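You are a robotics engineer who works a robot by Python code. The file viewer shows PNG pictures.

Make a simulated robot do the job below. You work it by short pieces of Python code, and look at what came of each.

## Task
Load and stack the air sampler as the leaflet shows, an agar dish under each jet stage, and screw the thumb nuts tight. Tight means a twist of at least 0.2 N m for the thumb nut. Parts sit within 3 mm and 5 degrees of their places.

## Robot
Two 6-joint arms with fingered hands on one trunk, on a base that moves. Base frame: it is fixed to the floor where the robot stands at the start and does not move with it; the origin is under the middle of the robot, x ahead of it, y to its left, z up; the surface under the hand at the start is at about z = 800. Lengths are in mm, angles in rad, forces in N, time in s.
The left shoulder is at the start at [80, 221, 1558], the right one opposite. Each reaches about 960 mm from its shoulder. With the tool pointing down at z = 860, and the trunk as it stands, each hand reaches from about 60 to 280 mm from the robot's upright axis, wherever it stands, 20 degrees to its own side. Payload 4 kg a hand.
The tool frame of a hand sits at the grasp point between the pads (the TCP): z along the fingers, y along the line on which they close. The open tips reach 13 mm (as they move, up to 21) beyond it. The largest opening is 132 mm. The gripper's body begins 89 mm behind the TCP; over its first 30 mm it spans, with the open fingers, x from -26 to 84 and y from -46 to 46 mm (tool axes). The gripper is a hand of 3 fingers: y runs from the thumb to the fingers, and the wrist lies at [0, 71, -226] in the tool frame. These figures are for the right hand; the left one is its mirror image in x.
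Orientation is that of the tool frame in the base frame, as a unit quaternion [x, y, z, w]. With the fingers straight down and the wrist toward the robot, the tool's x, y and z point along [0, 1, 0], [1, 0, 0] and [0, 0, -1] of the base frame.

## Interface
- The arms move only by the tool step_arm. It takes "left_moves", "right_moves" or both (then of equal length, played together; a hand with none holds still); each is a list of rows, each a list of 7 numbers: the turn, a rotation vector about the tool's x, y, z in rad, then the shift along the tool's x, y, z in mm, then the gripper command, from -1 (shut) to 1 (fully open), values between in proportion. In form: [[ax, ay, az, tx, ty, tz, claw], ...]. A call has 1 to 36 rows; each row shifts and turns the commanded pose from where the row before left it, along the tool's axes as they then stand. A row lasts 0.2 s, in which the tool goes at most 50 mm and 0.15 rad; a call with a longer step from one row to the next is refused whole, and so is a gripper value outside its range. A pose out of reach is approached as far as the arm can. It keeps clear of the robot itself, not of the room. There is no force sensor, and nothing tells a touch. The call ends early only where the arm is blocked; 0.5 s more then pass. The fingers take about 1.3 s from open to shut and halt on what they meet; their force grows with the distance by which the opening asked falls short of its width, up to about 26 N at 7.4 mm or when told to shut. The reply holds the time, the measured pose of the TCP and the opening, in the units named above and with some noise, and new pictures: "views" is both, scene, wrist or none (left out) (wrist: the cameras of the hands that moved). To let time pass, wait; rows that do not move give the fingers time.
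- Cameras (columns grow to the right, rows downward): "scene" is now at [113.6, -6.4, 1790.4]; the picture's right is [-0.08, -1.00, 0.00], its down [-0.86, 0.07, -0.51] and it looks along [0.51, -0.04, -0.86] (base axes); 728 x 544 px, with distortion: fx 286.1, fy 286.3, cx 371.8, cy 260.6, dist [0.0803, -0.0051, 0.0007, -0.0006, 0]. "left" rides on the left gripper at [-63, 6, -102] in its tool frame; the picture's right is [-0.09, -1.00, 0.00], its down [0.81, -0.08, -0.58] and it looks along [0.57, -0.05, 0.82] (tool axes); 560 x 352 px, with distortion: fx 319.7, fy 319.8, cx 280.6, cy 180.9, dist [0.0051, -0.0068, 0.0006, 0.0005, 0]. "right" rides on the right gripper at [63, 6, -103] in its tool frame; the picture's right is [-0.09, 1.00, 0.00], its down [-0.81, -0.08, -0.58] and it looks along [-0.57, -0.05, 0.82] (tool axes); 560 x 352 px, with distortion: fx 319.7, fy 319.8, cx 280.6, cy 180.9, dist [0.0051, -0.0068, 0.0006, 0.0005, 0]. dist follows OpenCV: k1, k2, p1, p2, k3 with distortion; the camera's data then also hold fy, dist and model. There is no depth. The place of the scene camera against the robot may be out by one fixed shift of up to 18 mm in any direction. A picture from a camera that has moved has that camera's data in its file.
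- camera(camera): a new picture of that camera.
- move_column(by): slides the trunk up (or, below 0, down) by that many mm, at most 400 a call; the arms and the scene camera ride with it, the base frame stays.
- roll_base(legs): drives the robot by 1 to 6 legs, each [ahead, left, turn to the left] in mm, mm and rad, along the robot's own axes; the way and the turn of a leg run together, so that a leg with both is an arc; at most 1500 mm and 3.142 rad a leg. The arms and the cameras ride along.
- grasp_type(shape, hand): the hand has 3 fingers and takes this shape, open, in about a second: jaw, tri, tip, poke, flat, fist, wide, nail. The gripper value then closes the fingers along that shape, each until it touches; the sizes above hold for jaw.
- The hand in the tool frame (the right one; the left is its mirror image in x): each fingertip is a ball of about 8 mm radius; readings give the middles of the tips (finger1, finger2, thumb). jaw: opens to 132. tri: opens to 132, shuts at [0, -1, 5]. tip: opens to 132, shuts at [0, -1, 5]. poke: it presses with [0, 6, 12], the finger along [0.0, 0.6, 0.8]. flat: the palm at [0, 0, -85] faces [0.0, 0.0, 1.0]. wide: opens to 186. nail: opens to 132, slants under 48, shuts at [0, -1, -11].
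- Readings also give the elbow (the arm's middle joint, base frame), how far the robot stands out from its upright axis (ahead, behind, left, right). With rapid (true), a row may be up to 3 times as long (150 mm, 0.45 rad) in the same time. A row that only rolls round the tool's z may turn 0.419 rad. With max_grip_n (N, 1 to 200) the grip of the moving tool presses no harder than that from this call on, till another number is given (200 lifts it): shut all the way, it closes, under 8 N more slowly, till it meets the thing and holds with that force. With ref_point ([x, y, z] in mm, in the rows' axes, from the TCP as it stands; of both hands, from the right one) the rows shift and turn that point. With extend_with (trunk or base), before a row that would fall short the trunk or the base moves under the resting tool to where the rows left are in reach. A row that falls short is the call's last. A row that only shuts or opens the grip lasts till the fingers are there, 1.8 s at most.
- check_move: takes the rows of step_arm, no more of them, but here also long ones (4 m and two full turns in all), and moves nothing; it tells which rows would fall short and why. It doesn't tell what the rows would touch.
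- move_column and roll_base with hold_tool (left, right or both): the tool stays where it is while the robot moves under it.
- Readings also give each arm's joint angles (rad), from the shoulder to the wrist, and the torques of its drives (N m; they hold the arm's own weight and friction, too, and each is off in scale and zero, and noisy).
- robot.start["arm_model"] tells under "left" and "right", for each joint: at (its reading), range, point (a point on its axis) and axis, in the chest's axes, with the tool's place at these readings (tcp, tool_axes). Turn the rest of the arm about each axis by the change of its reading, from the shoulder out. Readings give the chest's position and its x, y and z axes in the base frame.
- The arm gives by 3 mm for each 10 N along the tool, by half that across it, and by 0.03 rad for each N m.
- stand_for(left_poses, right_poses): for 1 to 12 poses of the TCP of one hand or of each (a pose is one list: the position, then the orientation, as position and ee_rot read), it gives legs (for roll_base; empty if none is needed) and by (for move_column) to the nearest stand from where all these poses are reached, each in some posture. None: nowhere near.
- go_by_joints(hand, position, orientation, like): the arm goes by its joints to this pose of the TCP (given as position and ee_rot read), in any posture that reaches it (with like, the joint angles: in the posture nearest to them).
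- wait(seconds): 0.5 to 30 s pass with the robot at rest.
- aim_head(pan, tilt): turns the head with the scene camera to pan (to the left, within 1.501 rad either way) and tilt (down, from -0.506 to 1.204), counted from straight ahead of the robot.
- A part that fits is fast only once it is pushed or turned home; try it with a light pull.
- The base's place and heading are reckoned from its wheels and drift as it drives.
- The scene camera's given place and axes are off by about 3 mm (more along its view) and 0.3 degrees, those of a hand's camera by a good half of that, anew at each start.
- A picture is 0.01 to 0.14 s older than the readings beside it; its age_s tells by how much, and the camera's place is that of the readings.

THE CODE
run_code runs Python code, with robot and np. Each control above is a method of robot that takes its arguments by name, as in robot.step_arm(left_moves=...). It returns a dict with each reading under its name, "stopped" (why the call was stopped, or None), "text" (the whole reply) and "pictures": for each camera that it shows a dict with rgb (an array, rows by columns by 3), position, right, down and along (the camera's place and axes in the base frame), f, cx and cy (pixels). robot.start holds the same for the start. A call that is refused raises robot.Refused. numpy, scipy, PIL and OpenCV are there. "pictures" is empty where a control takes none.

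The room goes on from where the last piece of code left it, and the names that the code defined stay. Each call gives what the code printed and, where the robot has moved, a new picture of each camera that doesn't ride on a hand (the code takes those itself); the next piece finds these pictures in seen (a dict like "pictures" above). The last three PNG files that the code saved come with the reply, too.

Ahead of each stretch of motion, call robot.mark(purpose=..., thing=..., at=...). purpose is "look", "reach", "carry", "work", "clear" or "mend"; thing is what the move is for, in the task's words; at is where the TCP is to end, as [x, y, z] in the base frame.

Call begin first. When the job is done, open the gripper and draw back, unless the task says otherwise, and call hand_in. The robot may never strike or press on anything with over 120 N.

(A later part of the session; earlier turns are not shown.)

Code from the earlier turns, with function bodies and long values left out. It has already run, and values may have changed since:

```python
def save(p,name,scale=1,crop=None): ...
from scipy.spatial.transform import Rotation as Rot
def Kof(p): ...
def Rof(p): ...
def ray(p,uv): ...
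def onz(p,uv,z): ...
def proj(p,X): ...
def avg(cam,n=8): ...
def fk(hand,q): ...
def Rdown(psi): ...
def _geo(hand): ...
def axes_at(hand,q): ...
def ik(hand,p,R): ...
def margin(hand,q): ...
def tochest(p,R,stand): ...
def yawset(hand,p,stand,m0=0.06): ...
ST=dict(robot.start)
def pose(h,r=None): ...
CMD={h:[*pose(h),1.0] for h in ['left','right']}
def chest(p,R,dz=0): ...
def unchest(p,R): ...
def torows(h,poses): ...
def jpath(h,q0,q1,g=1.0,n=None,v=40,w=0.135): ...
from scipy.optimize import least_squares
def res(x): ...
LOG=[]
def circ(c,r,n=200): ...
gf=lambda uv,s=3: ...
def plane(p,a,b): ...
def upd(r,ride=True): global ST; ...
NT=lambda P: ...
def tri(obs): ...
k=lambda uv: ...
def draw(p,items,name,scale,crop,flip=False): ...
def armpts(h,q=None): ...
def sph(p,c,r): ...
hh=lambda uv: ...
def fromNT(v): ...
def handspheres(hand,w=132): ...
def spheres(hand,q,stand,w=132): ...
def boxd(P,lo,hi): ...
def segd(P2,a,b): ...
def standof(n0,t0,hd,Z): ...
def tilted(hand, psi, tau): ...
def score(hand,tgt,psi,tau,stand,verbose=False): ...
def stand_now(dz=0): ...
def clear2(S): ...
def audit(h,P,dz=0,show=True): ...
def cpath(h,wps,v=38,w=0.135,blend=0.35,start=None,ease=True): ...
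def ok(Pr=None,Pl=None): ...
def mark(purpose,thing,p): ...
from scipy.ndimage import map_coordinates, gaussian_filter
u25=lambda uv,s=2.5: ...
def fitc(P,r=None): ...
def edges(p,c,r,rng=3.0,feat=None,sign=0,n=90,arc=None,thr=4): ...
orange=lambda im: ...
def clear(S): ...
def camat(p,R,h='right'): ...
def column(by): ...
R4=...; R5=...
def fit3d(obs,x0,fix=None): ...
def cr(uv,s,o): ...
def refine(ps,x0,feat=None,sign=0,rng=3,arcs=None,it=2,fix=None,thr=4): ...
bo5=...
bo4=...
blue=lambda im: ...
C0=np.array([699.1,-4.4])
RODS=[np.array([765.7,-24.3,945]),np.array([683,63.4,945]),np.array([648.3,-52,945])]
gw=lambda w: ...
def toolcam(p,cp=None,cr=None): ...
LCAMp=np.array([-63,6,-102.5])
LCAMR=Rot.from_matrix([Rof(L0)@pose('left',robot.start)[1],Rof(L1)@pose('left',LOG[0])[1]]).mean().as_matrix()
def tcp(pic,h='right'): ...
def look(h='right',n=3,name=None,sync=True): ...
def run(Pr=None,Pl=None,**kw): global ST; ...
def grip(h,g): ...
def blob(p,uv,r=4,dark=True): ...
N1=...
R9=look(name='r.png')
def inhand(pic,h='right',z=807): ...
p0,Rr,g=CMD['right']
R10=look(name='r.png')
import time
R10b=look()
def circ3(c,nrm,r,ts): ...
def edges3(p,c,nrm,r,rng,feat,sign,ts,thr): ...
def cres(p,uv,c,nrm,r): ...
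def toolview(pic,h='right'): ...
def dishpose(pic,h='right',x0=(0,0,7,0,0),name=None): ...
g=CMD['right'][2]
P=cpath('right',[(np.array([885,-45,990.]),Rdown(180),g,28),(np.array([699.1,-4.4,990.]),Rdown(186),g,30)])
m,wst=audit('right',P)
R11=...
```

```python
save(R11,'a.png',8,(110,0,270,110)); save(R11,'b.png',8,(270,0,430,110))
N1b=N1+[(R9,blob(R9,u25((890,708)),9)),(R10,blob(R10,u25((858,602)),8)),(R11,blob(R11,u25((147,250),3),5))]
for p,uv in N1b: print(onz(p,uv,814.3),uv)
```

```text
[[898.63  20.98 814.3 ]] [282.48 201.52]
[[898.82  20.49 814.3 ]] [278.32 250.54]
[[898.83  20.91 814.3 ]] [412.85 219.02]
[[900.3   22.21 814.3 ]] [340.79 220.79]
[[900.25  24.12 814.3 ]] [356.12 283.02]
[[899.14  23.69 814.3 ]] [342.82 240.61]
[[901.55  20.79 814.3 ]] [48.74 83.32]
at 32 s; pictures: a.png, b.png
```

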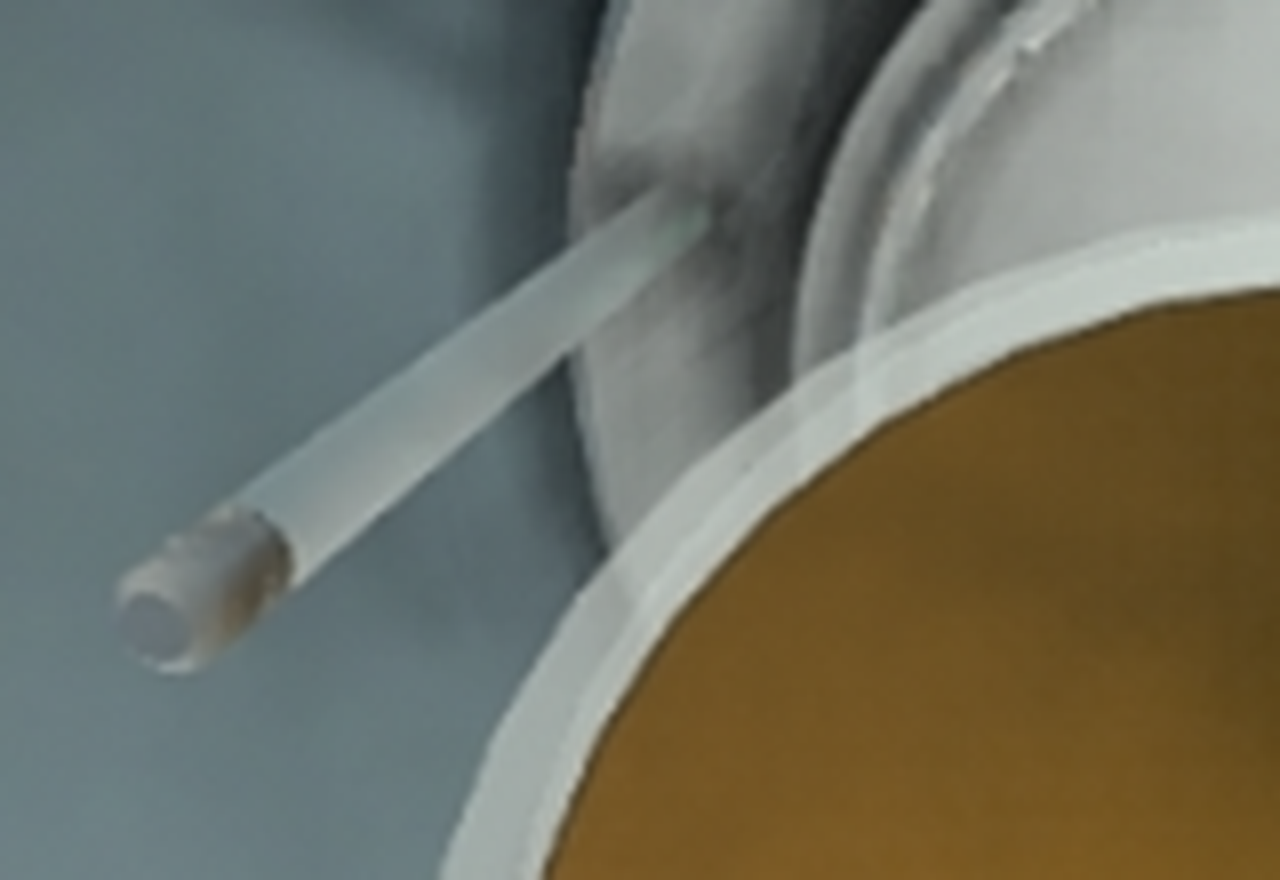

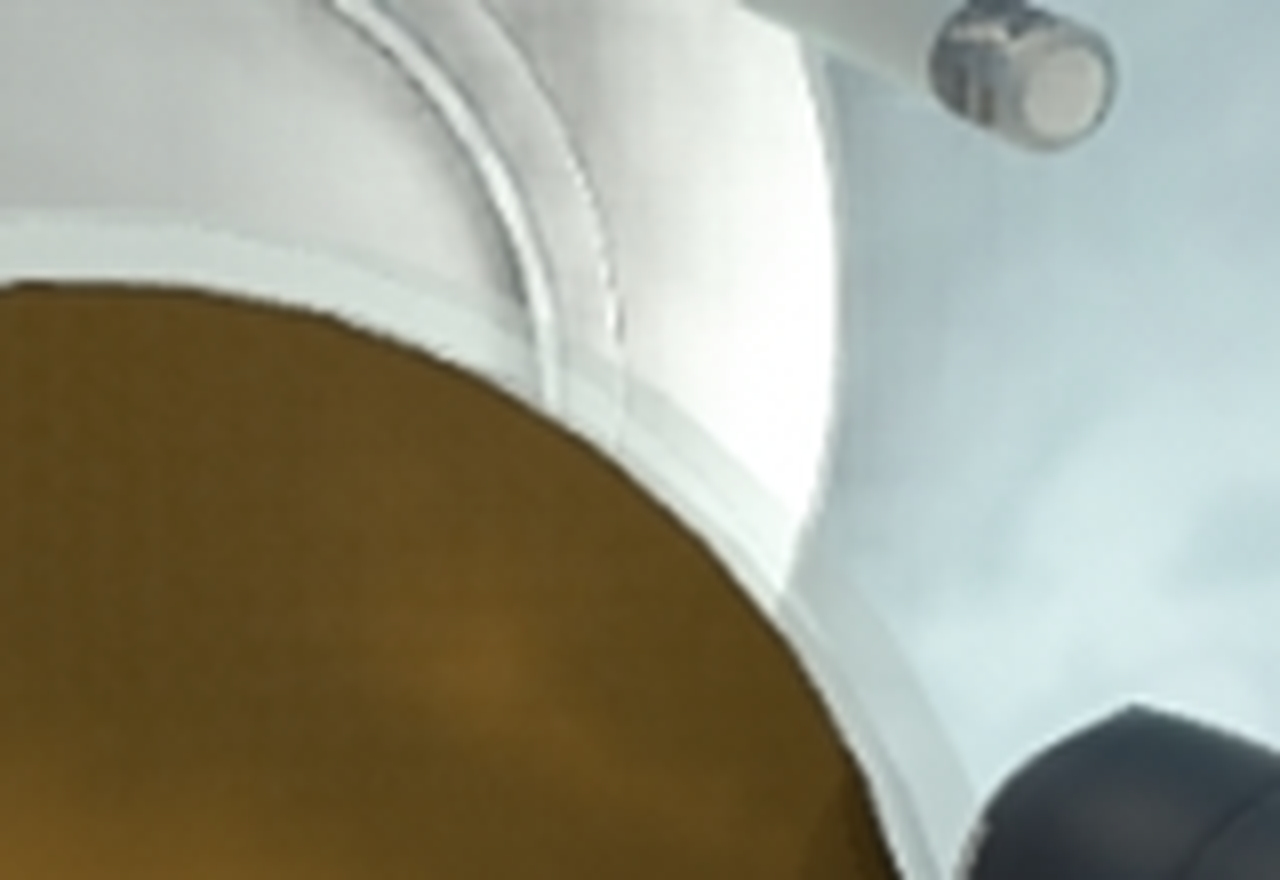

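```python
print('rod tops',onz(R11,cr([(152,623)],8,(110,0)),945),onz(R11,cr([(1063,92)],8,(270,0)),945))
print('rod F foot',onz(R11,cr([(680,210)],8,(110,0)),812))
lip11=np.r_[cr([(872,390),(880,300),(905,215),(955,125),(1030,47),(1085,5)],8,(110,0)),cr([(343,3),(430,80),(500,185),(540,300),(550,400)],8,(270,0))]
bo11=np.r_[cr([(795,360),(805,260),(850,120),(930,5)],8,(110,0)),cr([(487,3),(570,150),(612,290),(625,400)],8,(270,0))]
for z in (824,827): print('lip',z,fit3d([(R11,lip11)],[700,0,z,47],{2:z}),'boss',fit3d([(R11,bo11)],[700,0,z-2,54],{2:z-2}))
print('rodF',tri([(R4,cr((318,952),8,(315,10))),(R5,cr((490,972),6,(330,0))),(R11,cr((152,623),8,(110,0)))]))
print('rodR',tri([(R4,cr((1044,60),8,(315,10))),(R11,cr((1063,92),8,(270,0)))]))
print('boss r=55',fit3d([(R11,bo11)],[700,0,824,55],{3:55}),fit3d([(R4,bo4)],[700,0,824,55],{3:55}),fit3d([(R5,bo5)],[700,0,824,55],{3:55}))
```

```text
rod tops [[768.96 -24.1  945.  ]] [[649.81 -51.84 945.  ]]
rod F foot [[768.14 -25.28 812.  ]]
lip 824 (array([701.06,  -3.47, 824.  ,  48.32]), 0.24791661578060165) boss (array([701.44,  -4.37, 822.  ,  55.71]), 0.228558529580488)
lip 827 (array([701.05,  -4.19, 827.  ,  47.78]), 0.24792178925470507) boss (array([701.42,  -5.08, 825.  ,  55.09]), 0.2285649253277181)
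rodF (array([766.39, -25.54, 950.17]), [0.6424441109007705, 1.1303553736409362, 0.4756190802518484])
rodR (array([653.44, -52.85, 955.73]), [0.24115516790704186, 0.6098306793332059])
boss r=55 (array([701.41,  -5.18, 825.43,  55.  ]), 0.22855707018269963) (array([699.04,  -4.28, 823.48,  55.  ]), 0.17123315225145846) (array([698.32,  -4.75, 823.89,  55.  ]), 0.5186465289408377)
at 32 s; pictures: none, as the robot has not moved
```

```python
C0=np.array([701.3,-4.5]); RODS=[np.array([768,-24.6,947]),np.array([685,63.4,947]),np.array([650.6,-52.2,947])]
g=CMD['right'][2]; Rk=CMD['right'][1]; Rk=Rot.from_rotvec(np.radians([0.3,0,0.2])).as_matrix()@Rk
P=cpath('right',[(np.array([701.1,-5.2,960.]),Rk,g,36),(np.array([701.1,-5.2,858.]),Rk,g,36)]); m,wst=audit('right',P)
mark('carry','agar dish',P[-1][0]); run(P)
R12=look(); dishpose(R12,x0=(0,0,8.7,-0.2,0))
draw(R12,[(circ([*C0,828],47.6),'red'),(circ([*C0,825],55),'red'),(circ([*C0,812],79.5),'cyan')]+[(np.array([[r_[0],r_[1],z] for z in np.linspace(812,900,20)]),'yellow') for r_ in RODS],'r.png',3,(0,0,560,352))
```

```text
right 6 rows; joint margin 0.24 (j7) max dq 0.10 {'rods': 13, 'table': 48}
right t 34.4 read [700.   -0.5 860. ] w 83.7 tips [[12.3, 48.7, 5.8], [-12.0, 50.0, 4.8], [0.2, -52.1, 3.9]]
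  right tcp [702.12  -1.33 858.67] off aim [1.02 3.87 0.67] deg [ 0.11  0.09 -0.22]
  agar centre in tool [-0.16 -0.72  8.37] tilt deg [-12.03  -1.69] n 120 res 0.05 bottom centre [-1.62 -0.92 15.21]
at 34 s; pictures: scene, r.png
```

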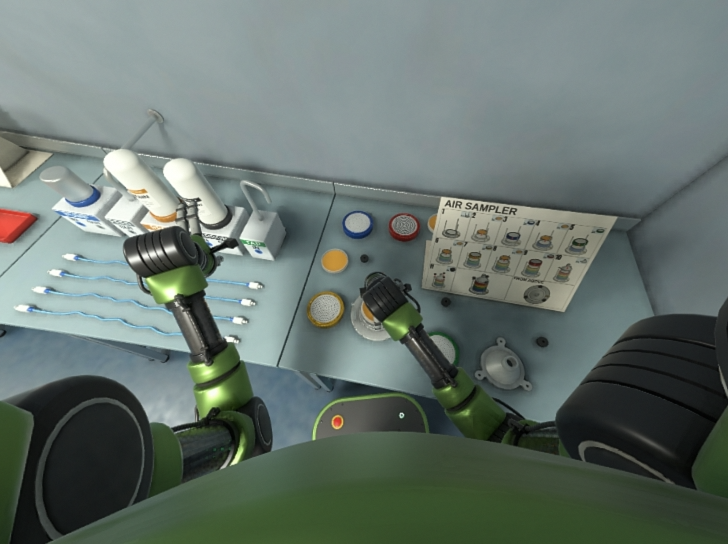

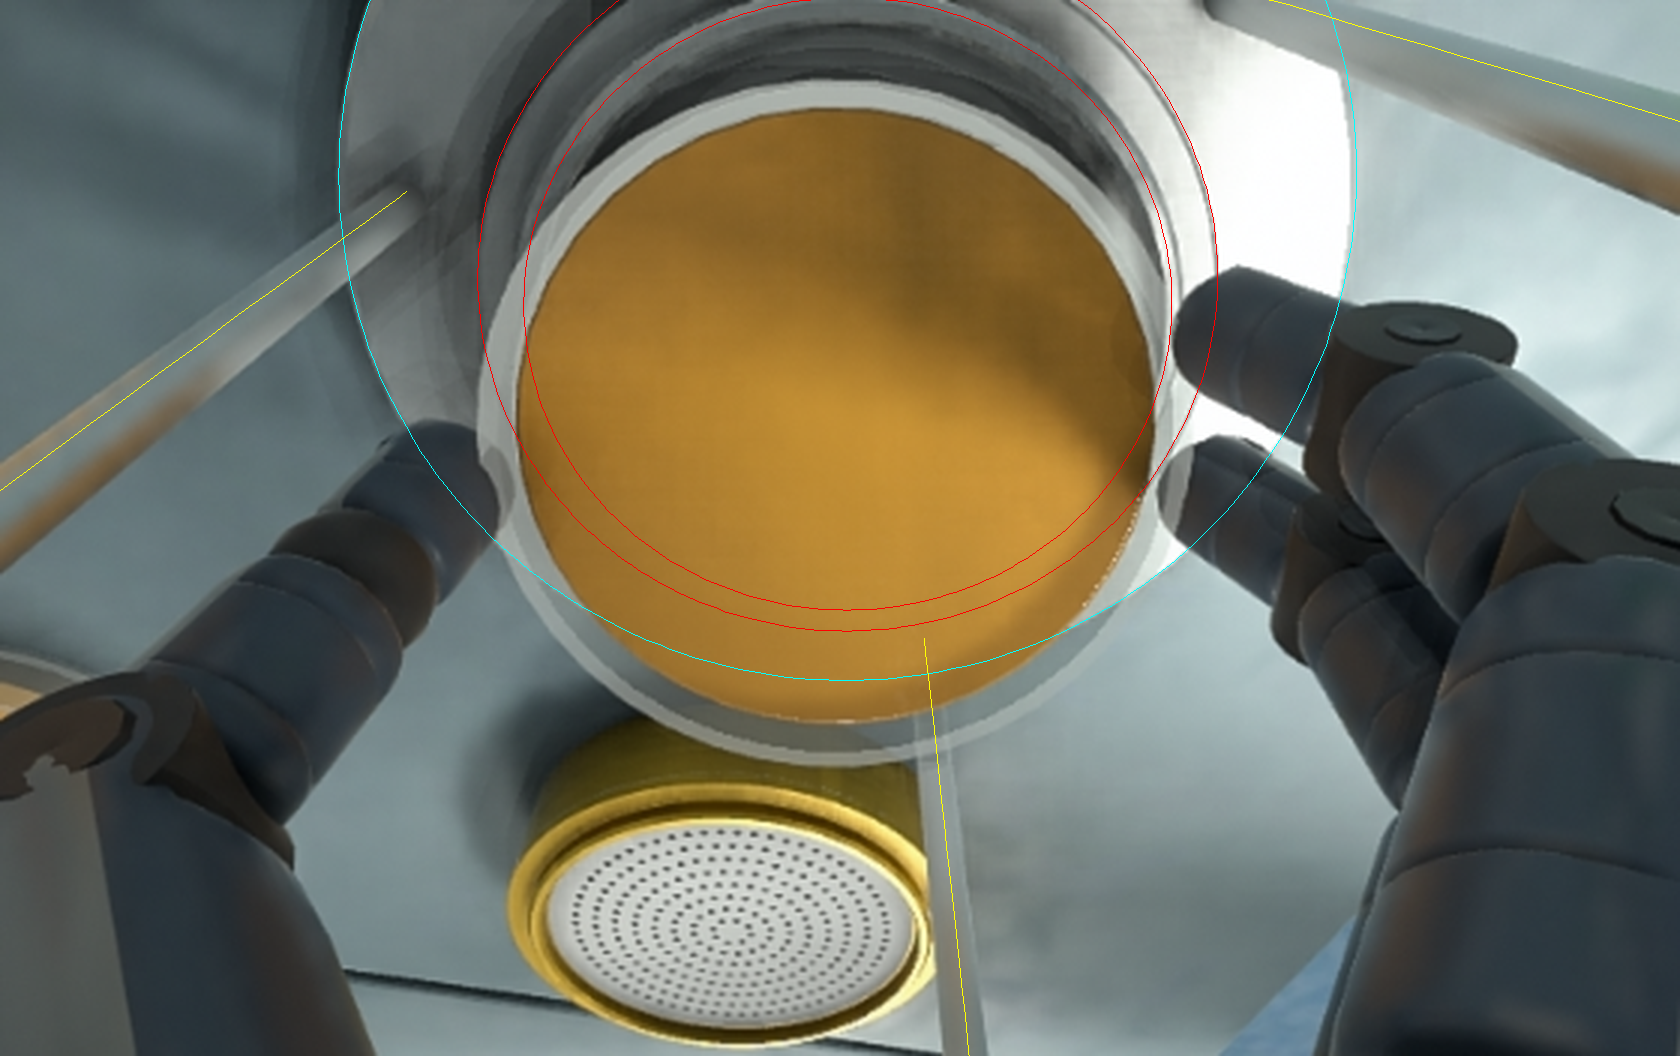

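```python
im=R12['rgb'].astype(float); im=255*(im/255)**0.6
pp=dict(R12); pp['rgb']=im.astype(np.uint8)
save(pp,'a.png',8,(100,0,280,130)); save(pp,'b.png',8,(280,0,470,130))
```

```text
at 34 s; pictures: a.png, b.png
```

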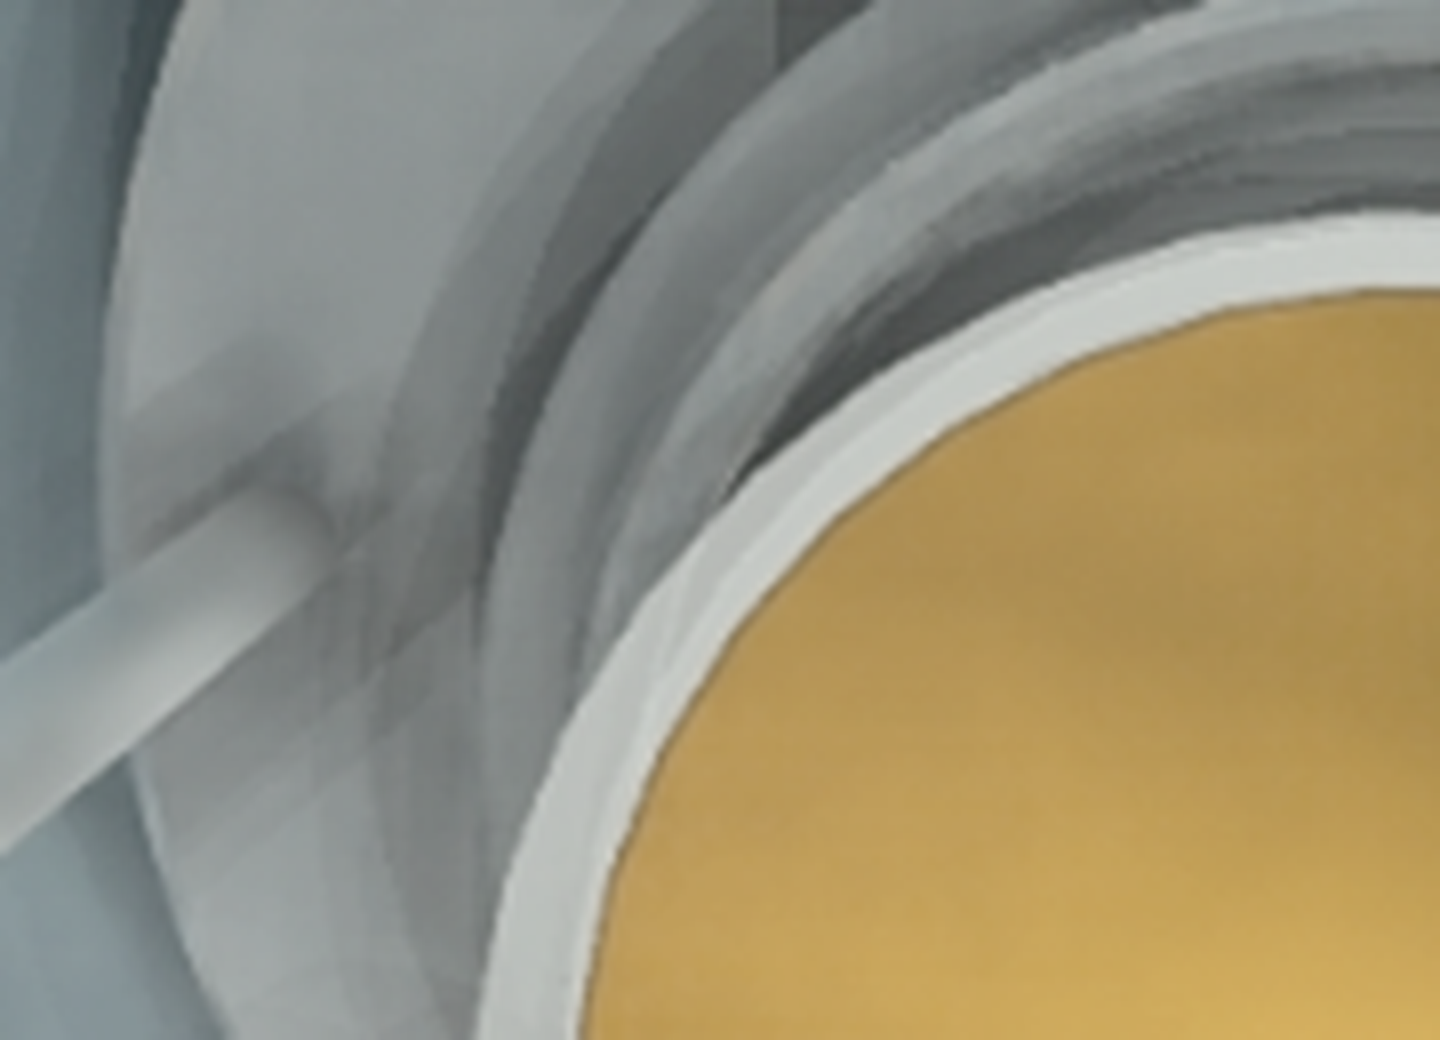

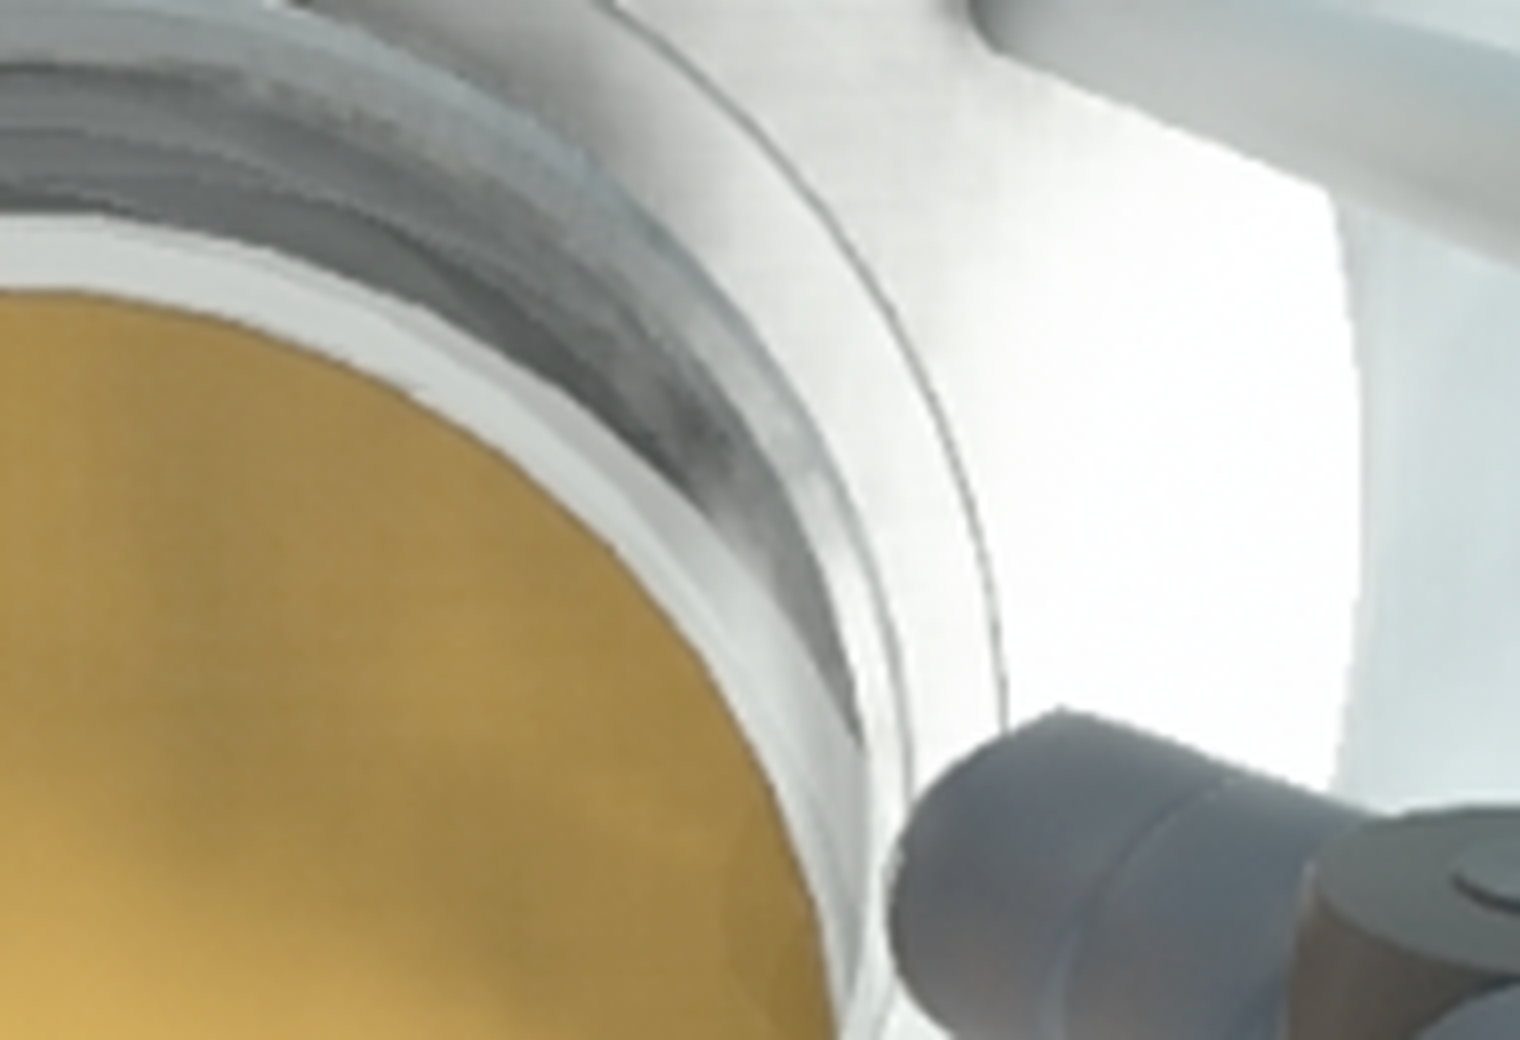

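```python
bo12=np.r_[cr([(872,3),(775,68),(665,195),(565,355),(505,520),(487,660),(490,800)],8,(100,0)),cr([(612,3),(720,100),(830,222),(920,375),(975,530),(1003,700)],8,(280,0))]
lo12=np.r_[cr([(1195,3),(1050,68),(890,162),(770,282),(665,435),(605,590)],8,(100,0)),cr([(310,3),(450,70),(600,170),(730,305),(830,470),(890,630),(912,780)],8,(280,0))]
li12=np.r_[cr([(1430,66),(1300,72)],8,(100,0)),cr([(80,66),(700,375),(770,470),(820,580),(855,710)],8,(280,0))]
for nm,uv,x0 in [('boss',bo12,[701,-3,825,55]),('lip outer',lo12,[701,-3,826,49])]:
    print(nm,fit3d([(R12,uv)],x0),[fit3d([(R12,uv)],x0,{2:z})[0] for z in (823,825,827)])
print('boss r55',fit3d([(R12,bo12)],[701,-3,825,55],{3:55}))
print('lip inner',np.hypot(*(onz(R12,li12,827)[:,:2]-[701.3,-2.6]).T))
print(tcp(R12)[0])
```

```text
boss (array([701.42,  -4.69, 826.41,  54.24]), 0.2559219712721778) [array([701.39,  -3.18, 823.  ,  55.61]), array([701.41,  -4.06, 825.  ,  54.81]), array([701.42,  -4.95, 827.  ,  54.01])]
lip outer (array([701.31,  -4.72, 829.13,  48.49]), 0.20334770618068093) [array([701.25,  -1.96, 823.  ,  50.74]), array([701.27,  -2.86, 825.  ,  50.  ]), array([701.29,  -3.76, 827.  ,  49.27])]
boss r55 (array([701.4 ,  -3.86, 824.53,  55.  ]), 0.25592201219493416)
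lip inner [46.44 46.79 46.49 46.98 47.26 47.24 47.25]
[702.12  -1.33 858.67]
at 34 s; pictures: none, as the robot has not moved
```

```python
g=CMD['right'][2]; Rk=CMD['right'][1]
tgt=np.array([700.55,-4.8,840.0])
P=[(tgt+[0,0,14],Rk,g),(tgt+[0,0,9],Rk,g),(tgt+[0,0,4],Rk,g),(tgt,Rk,g)]
mark('carry','agar dish',tgt); run(P)
R13=look(); c,nrm=dishpose(R13,x0=(0,0,8,-0.05,0)); p,R=tcp(R13); print('dish world',p+R@(c+7*nrm))
save(R13,'r.png',2.5)
```

```text
right t 35.6 read [698.9  -5.  843.6] w 83.4 tips [[12.3, 48.7, 5.8], [-12.0, 50.0, 4.8], [0.2, -52.1, 3.9]]
  right tcp [699.06  -5.58 842.56] off aim [-1.49 -0.78  2.56] deg [ 0.08 -0.11  0.05]
  agar centre in tool [-1.71 -0.99  7.2 ] tilt deg [1.62 0.07] n 120 res 0.10 bottom centre [-1.52 -0.98 14.19]
dish world [699.89  -3.99 828.37]
at 36 s; pictures: scene, r.png
```

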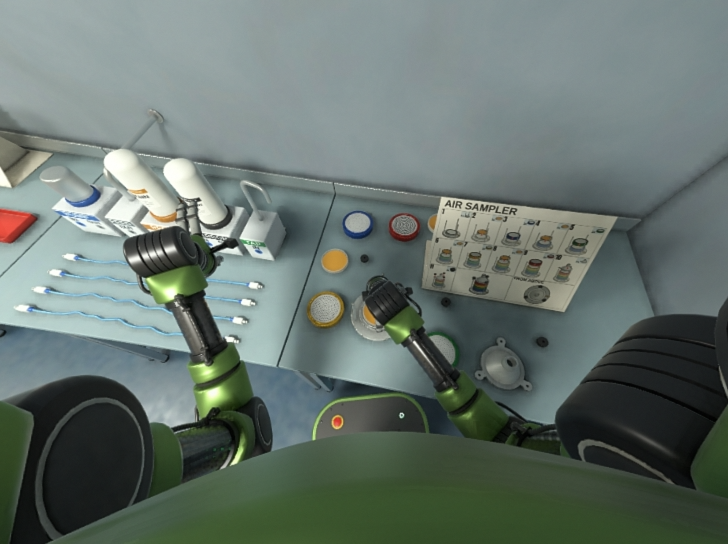

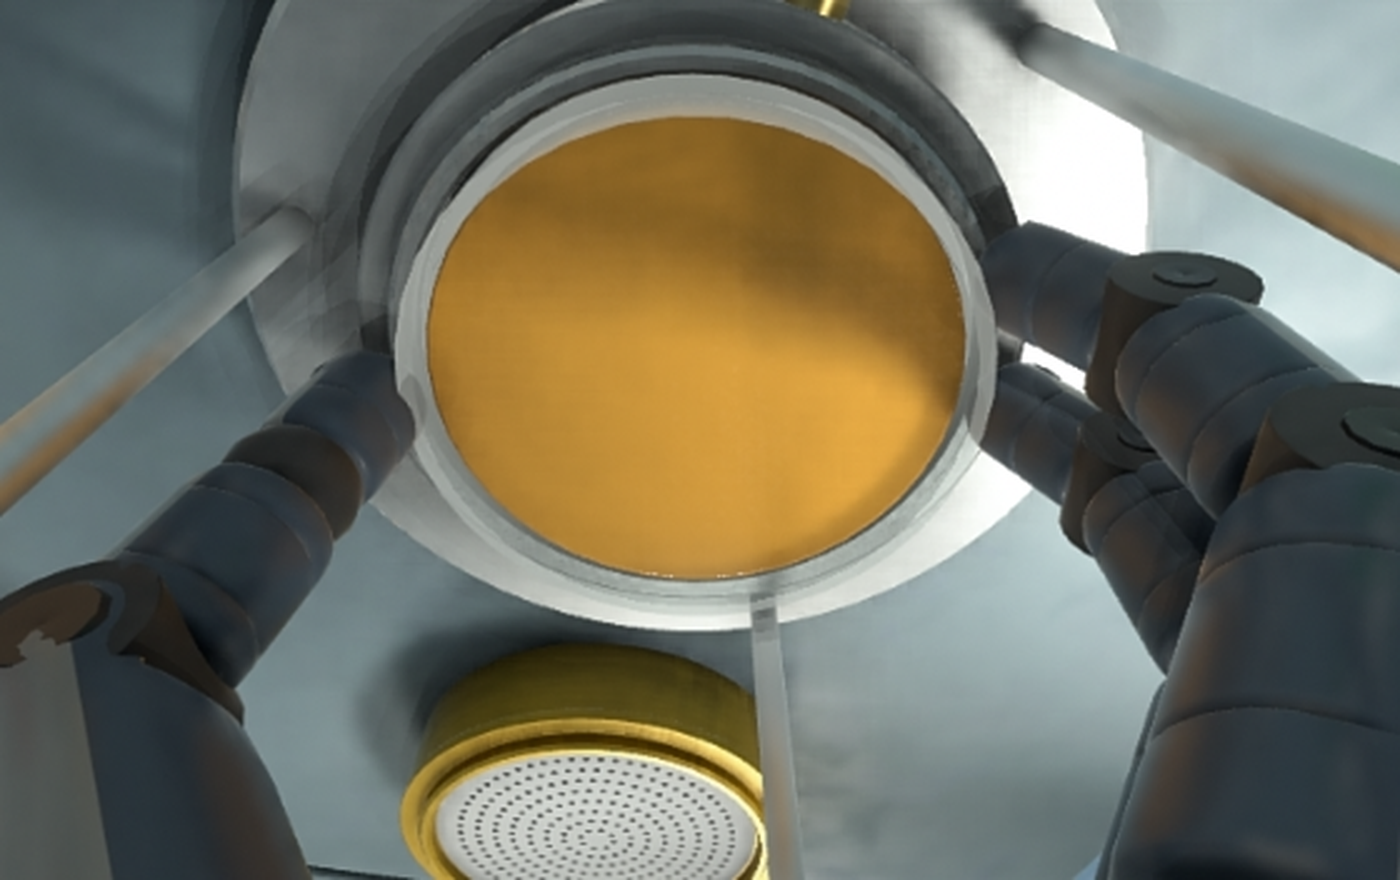

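```python
def gam(p,g=0.6):
    q=dict(p); q['rgb']=(255*(p['rgb']/255.)**g).astype(np.uint8); return q
G13=gam(R13)
x=refine([G13],[700.3,-4.5,826,55],None,0,3,arcs=[(190,350)],fix={3:55},thr=2); print('boss',x)
x2=refine([G13],[*x[0][:2],x[0][2]-13,80],None,0,4,arcs=[(0,360)],thr=4); print('plate',x2)
b=x[0]; p,R=tcp(R13)
xr=refine([R13],[700,-4,841,45],None,0,2,arcs=[(20,160)],fix={3:45}); print('rim far',xr)
xa=refine([R13],[700,-4,835,41.9],orange,-1,3,arcs=[(-10,190)],fix={3:41.9}); print('agar far',xa)
draw(G13,[(circ(b[:3],55),'red'),(circ(b[:3]+[0,0,3],49),'red'),(circ(b[:3]+[0,0,3],46.5),'yellow'),(circ(b[:3],45),'cyan'),(circ(b[:3]+[0,0,13],45),'lime')],'r.png',5,(130,0,430,270))
```

```text
boss (array([700.47,  -3.53, 825.81,  55.  ]), 0.19, [64])
plate (array([  829.78,  5176.13, -9696.19,  6383.85]), 0.19, [54])
rim far (array([700.02,  -4.12, 841.15,  45.  ]), 0.11, [81])
agar far (array([699.92,  -4.65, 835.18,  41.9 ]), 0.1, [90])
at 36 s; pictures: r.png
```

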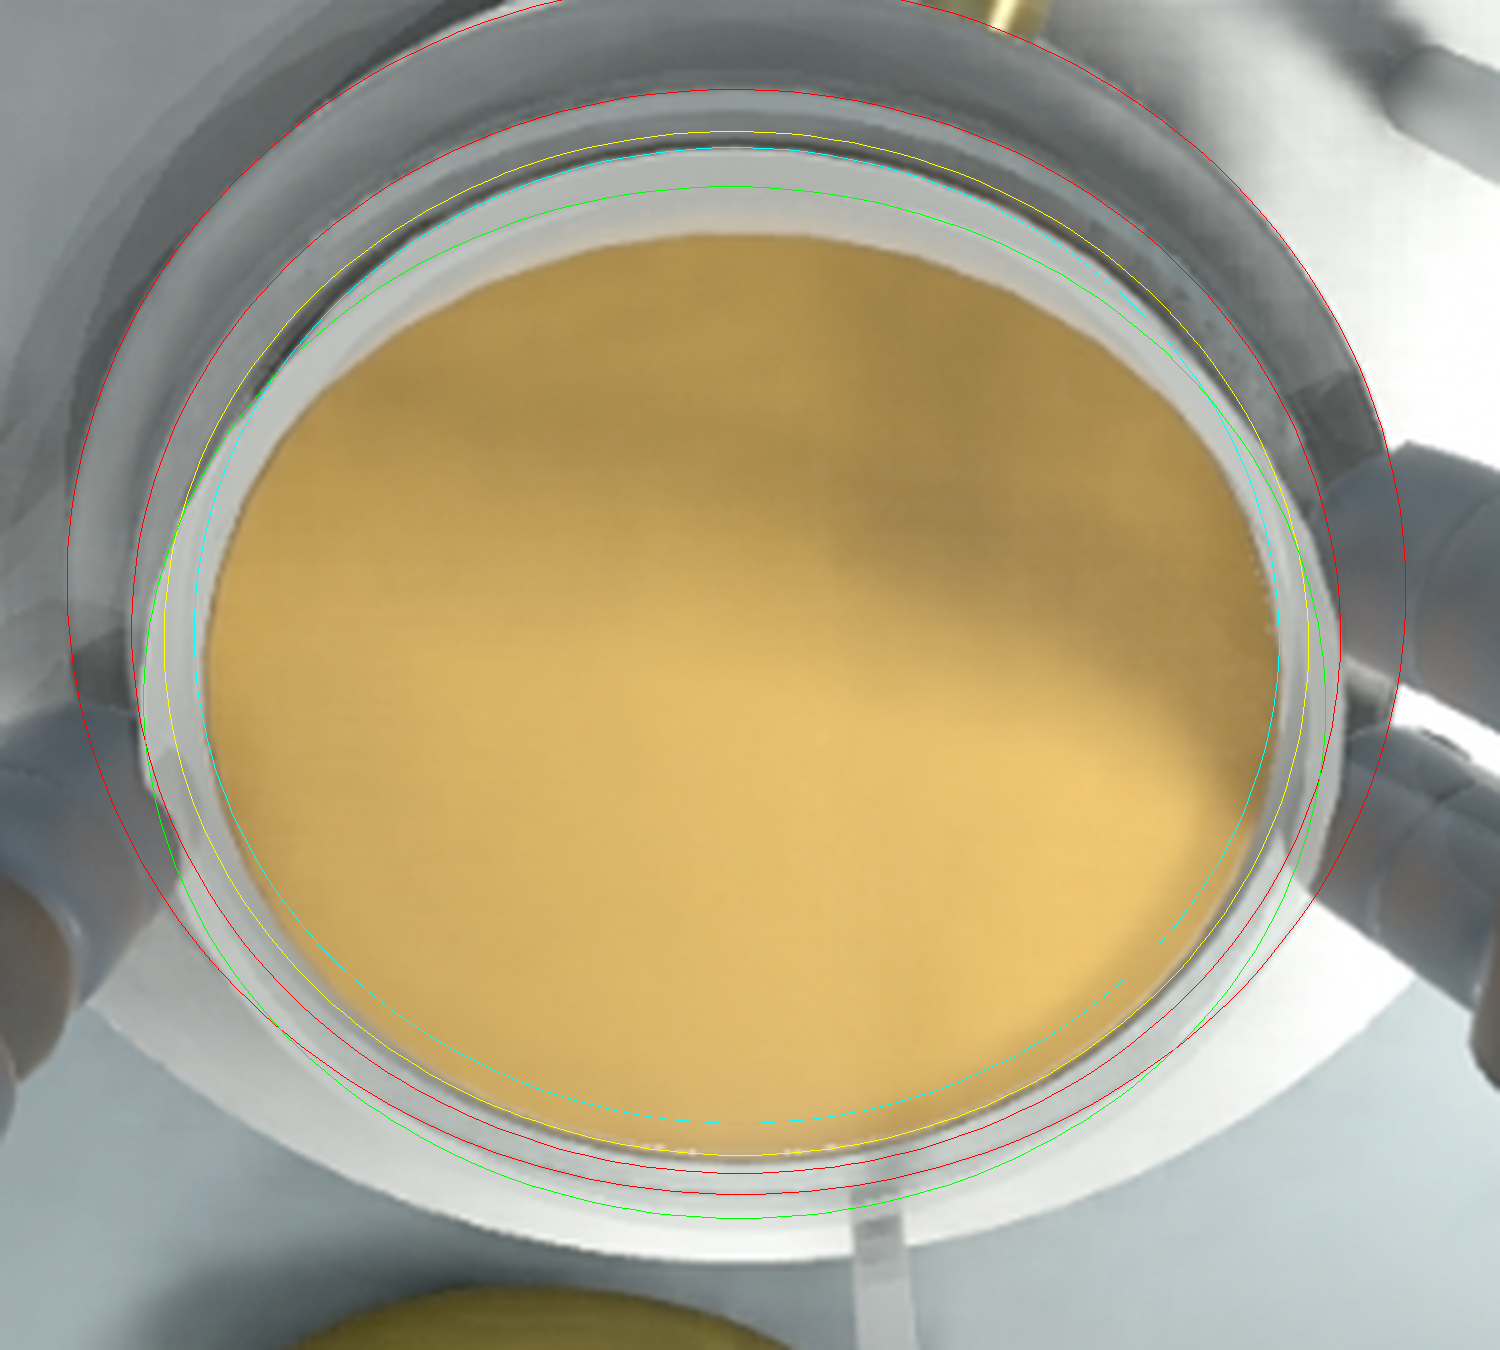

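```python
BLUE=np.array([1042,33.8,815.])
for dz in (0,-20,-40,-60,-80,-100):
    o=[]
    for p,psi in [(BLUE,182),(BLUE+[0,0,60],182),([701,-4,975],186),([701,-4,990],186)]:
        s=ik('right',*chest(p,Rdown(psi),dz)); o.append(None if not s else (round(s[0][3],2),round(s[0][5],2),round(margin('right',s[0])[0],2)))
    print(dz,o)
```

```text
0 [None, (np.float64(0.73), np.float64(-0.83), np.float64(0.27)), (np.float64(2.3), np.float64(-1.55), np.float64(0.24)), (np.float64(2.33), np.float64(-1.6), np.float64(0.23))]
-20 [(np.float64(0.45), np.float64(-0.65), np.float64(0.35)), (np.float64(0.81), np.float64(-0.9), np.float64(0.25)), (np.float64(2.33), np.float64(-1.62), np.float64(0.22)), (np.float64(2.36), np.float64(-1.67), np.float64(0.21))]
-40 [(np.float64(0.62), np.float64(-0.75), np.float64(0.3)), (np.float64(0.89), np.float64(-0.97), np.float64(0.23)), (np.float64(2.37), np.float64(-1.68), np.float64(0.2)), (np.float64(2.39), np.float64(-1.73), np.float64(0.18))]
-60 [(np.float64(0.73), np.float64(-0.83), np.float64(0.27)), (np.float64(0.95), np.float64(-1.02), np.float64(0.21)), (np.float64(2.4), np.float64(-1.75), np.float64(0.17)), (np.float64(2.42), np.float64(-1.8), np.float64(0.15))]
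-80 [(np.float64(0.81), np.float64(-0.9), np.float64(0.25)), (np.float64(1.0), np.float64(-1.08), np.float64(0.2)), (np.float64(2.42), np.float64(-1.82), np.float64(0.14)), (np.float64(2.44), np.float64(-1.87), np.float64(0.13))]
-100 [(np.float64(0.89), np.float64(-0.97), np.float64(0.23)), (np.float64(1.05), np.float64(-1.13), np.float64(0.19)), (np.float64(2.45), np.float64(-1.89), np.float64(0.12)), (np.float64(2.46), np.float64(-1.94), np.float64(0.07))]
at 36 s; pictures: none, as the robot has not moved
```

```python
p0,Rk,g=CMD['right']
P=[(p0,Rk,gw(98))]+cpath('right',[(np.array([700.5,-4.5,985.]),Rdown(186),gw(100),40)],start=(p0,Rk,gw(98)))
audit('right',P); mark('clear','agar dish',P[-1][0]); run(P)
R14=look(sync=False); save(R14,'a.png',2.5)
P=cpath('right',[(np.array([860,10,985.]),Rdown(184),gw(120),45),(BLUE+[-3,0,110],Rdown(182),gw(126),45)]); m,wst=audit('right',P)
if m>0.03 and min(wst.values())>15 and ok(P):
    mark('reach','blue jet stage',P[-1][0]); run(P)
    def column(by):
        global ST
        r=robot.move_column(by=by); ST={**ST,**r}; LOG.append({k:v for k,v in r.items() if k!='pictures'})
        for h in CMD: CMD[h]=[CMD[h][0]+[0,0,by],CMD[h][1],CMD[h][2]]
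        print({k:ST[k] for k in ['time','stopped','chest position','right_position','left_position']}); return r
    mark('reach','blue jet stage',P[-1][0]-[0,0,45]); column(-45)
    R15=look(name='r.png')
```

```text
right 7 rows; joint margin 0.23 (j7) max dq 0.11 {'rods': 10, 'table': 32}
right t 38.3 read [701.7  -1.7 984.1] w 97.9 tips [[11.8, 57.1, 5.0], [-12.6, 58.3, 4.6], [0.3, -59.0, 4.6]]
  right tcp [702.31  -2.45 984.21] off aim [ 1.81  2.05 -0.79] deg [ 0.1  -0.03  0.2 ]
right 10 rows; joint margin 0.15 (j7) max dq 0.22 {'wall': 84, 'upstand': 82, 'rods': 25}
right t 41.1 read [1038.    36.6  923.9] w 125.5 tips [[11.5, 71.1, 5.2], [-11.3, 71.2, 5.3], [0.4, -71.3, 4.6]]
{'time': 42.1, 'stopped': None, 'chest position': [307.0, 45.2, 1363.0], 'right_position': [1039.5, 36.8, 879.1], 'left_position': [851.7, 412.1, 1013.5]}
  right tcp [1040.05   36.22  877.46] off aim [ 1.05  2.42 -2.54] deg [-0.04 -0.02  0.25]
at 42 s; pictures: scene, a.png, r.png
```

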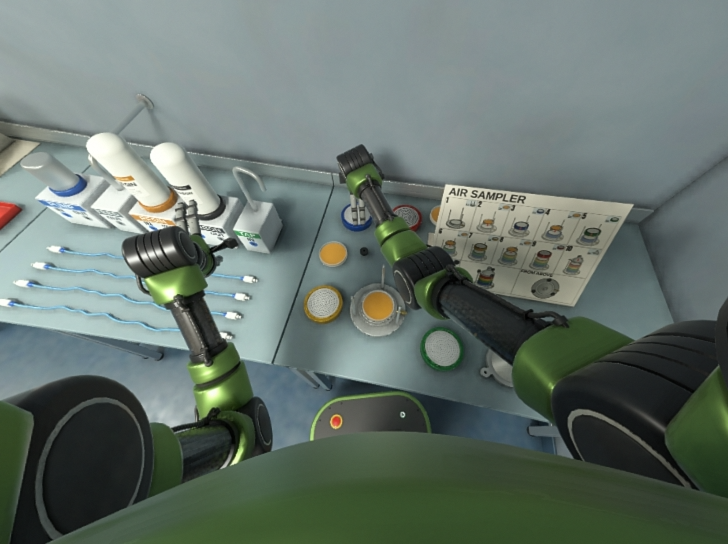

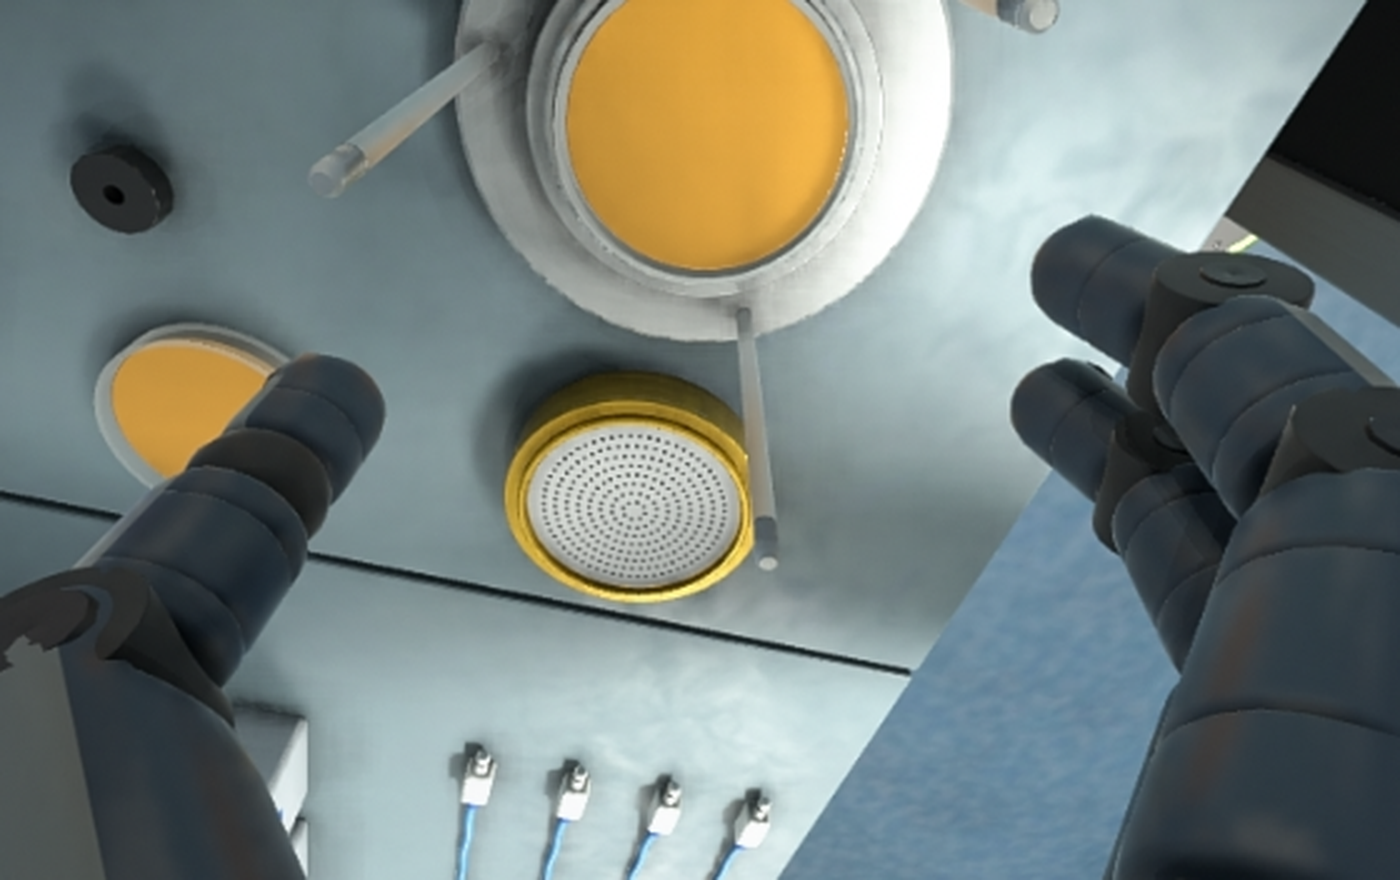

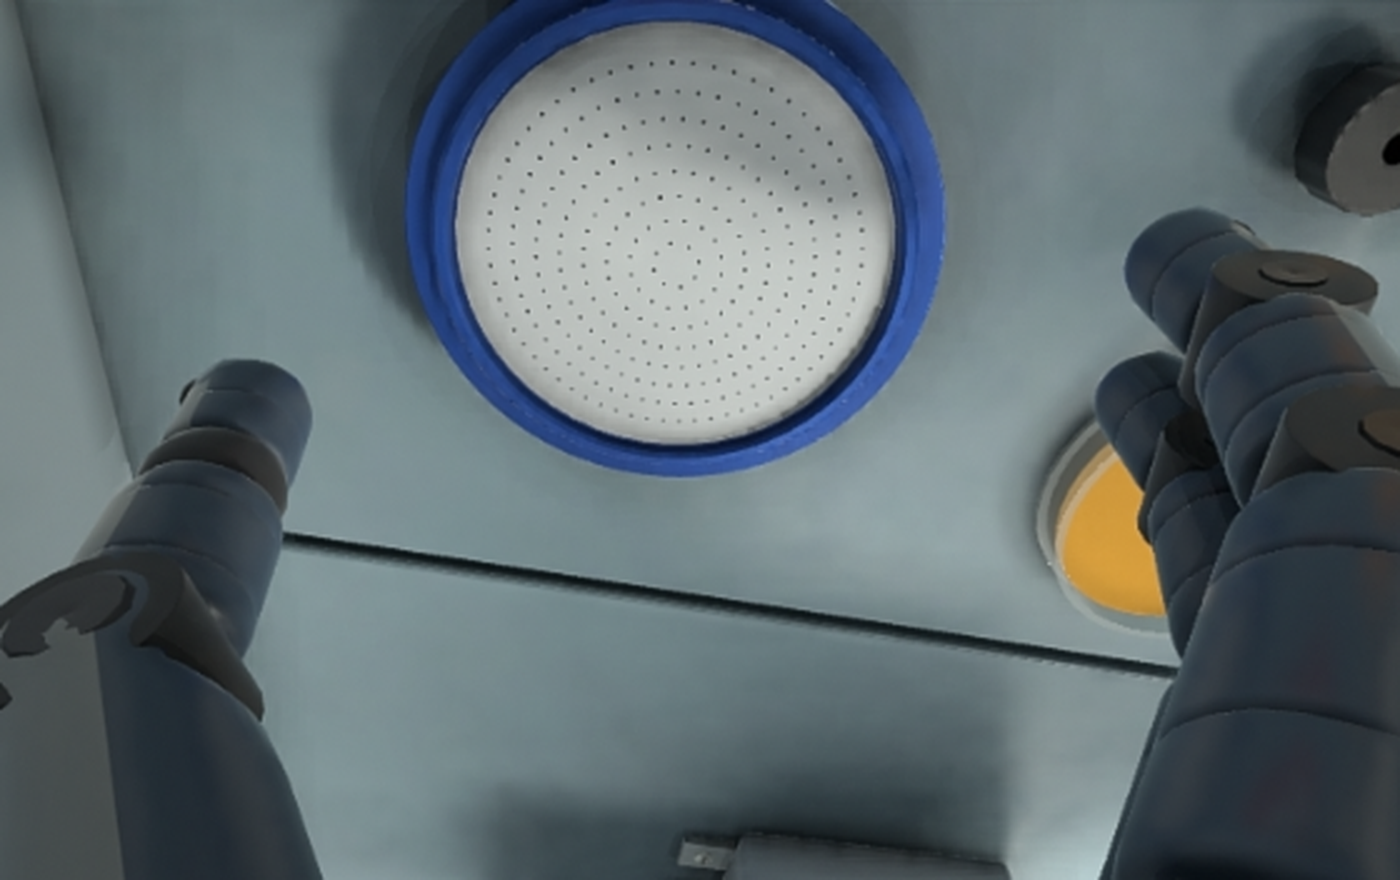

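```python
print('dish agar',refine([R14],[701,-4,834,41.9],orange,-1,4,arcs=[(-30,210)],fix={3:41.9}))
print('boss',refine([gam(R14)],[701,-4,825,55],None,0,3,arcs=[(-30,210)],fix={3:55},thr=2))
tops=u25([(322,180),(768,563),(1042,14)])
for z in (945,947,949): 
    X=onz(R14,tops,z); print(z,X[:,:2].ravel(),X.mean(0)[:2],np.linalg.norm(X-X.mean(0),axis=1))
blue=lambda im:im[...,2]-im[...,0]
print('outer far',refine([R15],[1042,34,821,55],blue,-1,4,arcs=[(-10,190)],fix={3:55}))
print('outer far z',refine([R15],[1042,34,821,55],blue,-1,4,arcs=[(-10,190)],fix={2:821}))
print('plate far',refine([R15],[1042,34,822,45.5],None,-1,3,arcs=[(0,180)],fix={2:822}))
print('plate all',refine([R15],[1042,34,822,45.5],None,-1,3,fix={2:823}))
print('centre',onz(R15,u25((676,264)),822))
draw(gam(R15),[(circ([1042.5,34.5,821],55),'red')],'r.png',5,(150,0,400,200))
```

```text
dish agar (array([701.01,  -5.56, 836.5 ,  41.9 ]), 0.05, [90])
boss (array([701.77,  -4.33, 825.07,  55.  ]), 0.16, [82])
945 [768.97 -23.43 685.36  65.91 649.9  -50.82] [701.41  -2.78] [70.65 70.54 70.43]
947 [768.04 -24.03 685.61  64.04 650.65 -51.03] [701.43  -3.67] [69.65 69.54 69.44]
949 [767.11 -24.63 685.86  62.18 651.4  -51.24] [701.46  -4.57] [68.65 68.55 68.44]
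outer far (array([1045.41,   35.66,  821.85,   55.  ]), 0.05, [90])
outer far z (array([1045.46,   35.99,  821.  ,   55.3 ]), 0.05, [90])
plate far (array([1045.53,   35.96,  822.  ,   44.96]), 0.09, [69])
plate all (array([1043.39,   34.14,  823.  ,   46.22]), 0.98, [55])
centre [[1045.33   35.72  822.  ]]
at 42 s; pictures: r.png
```

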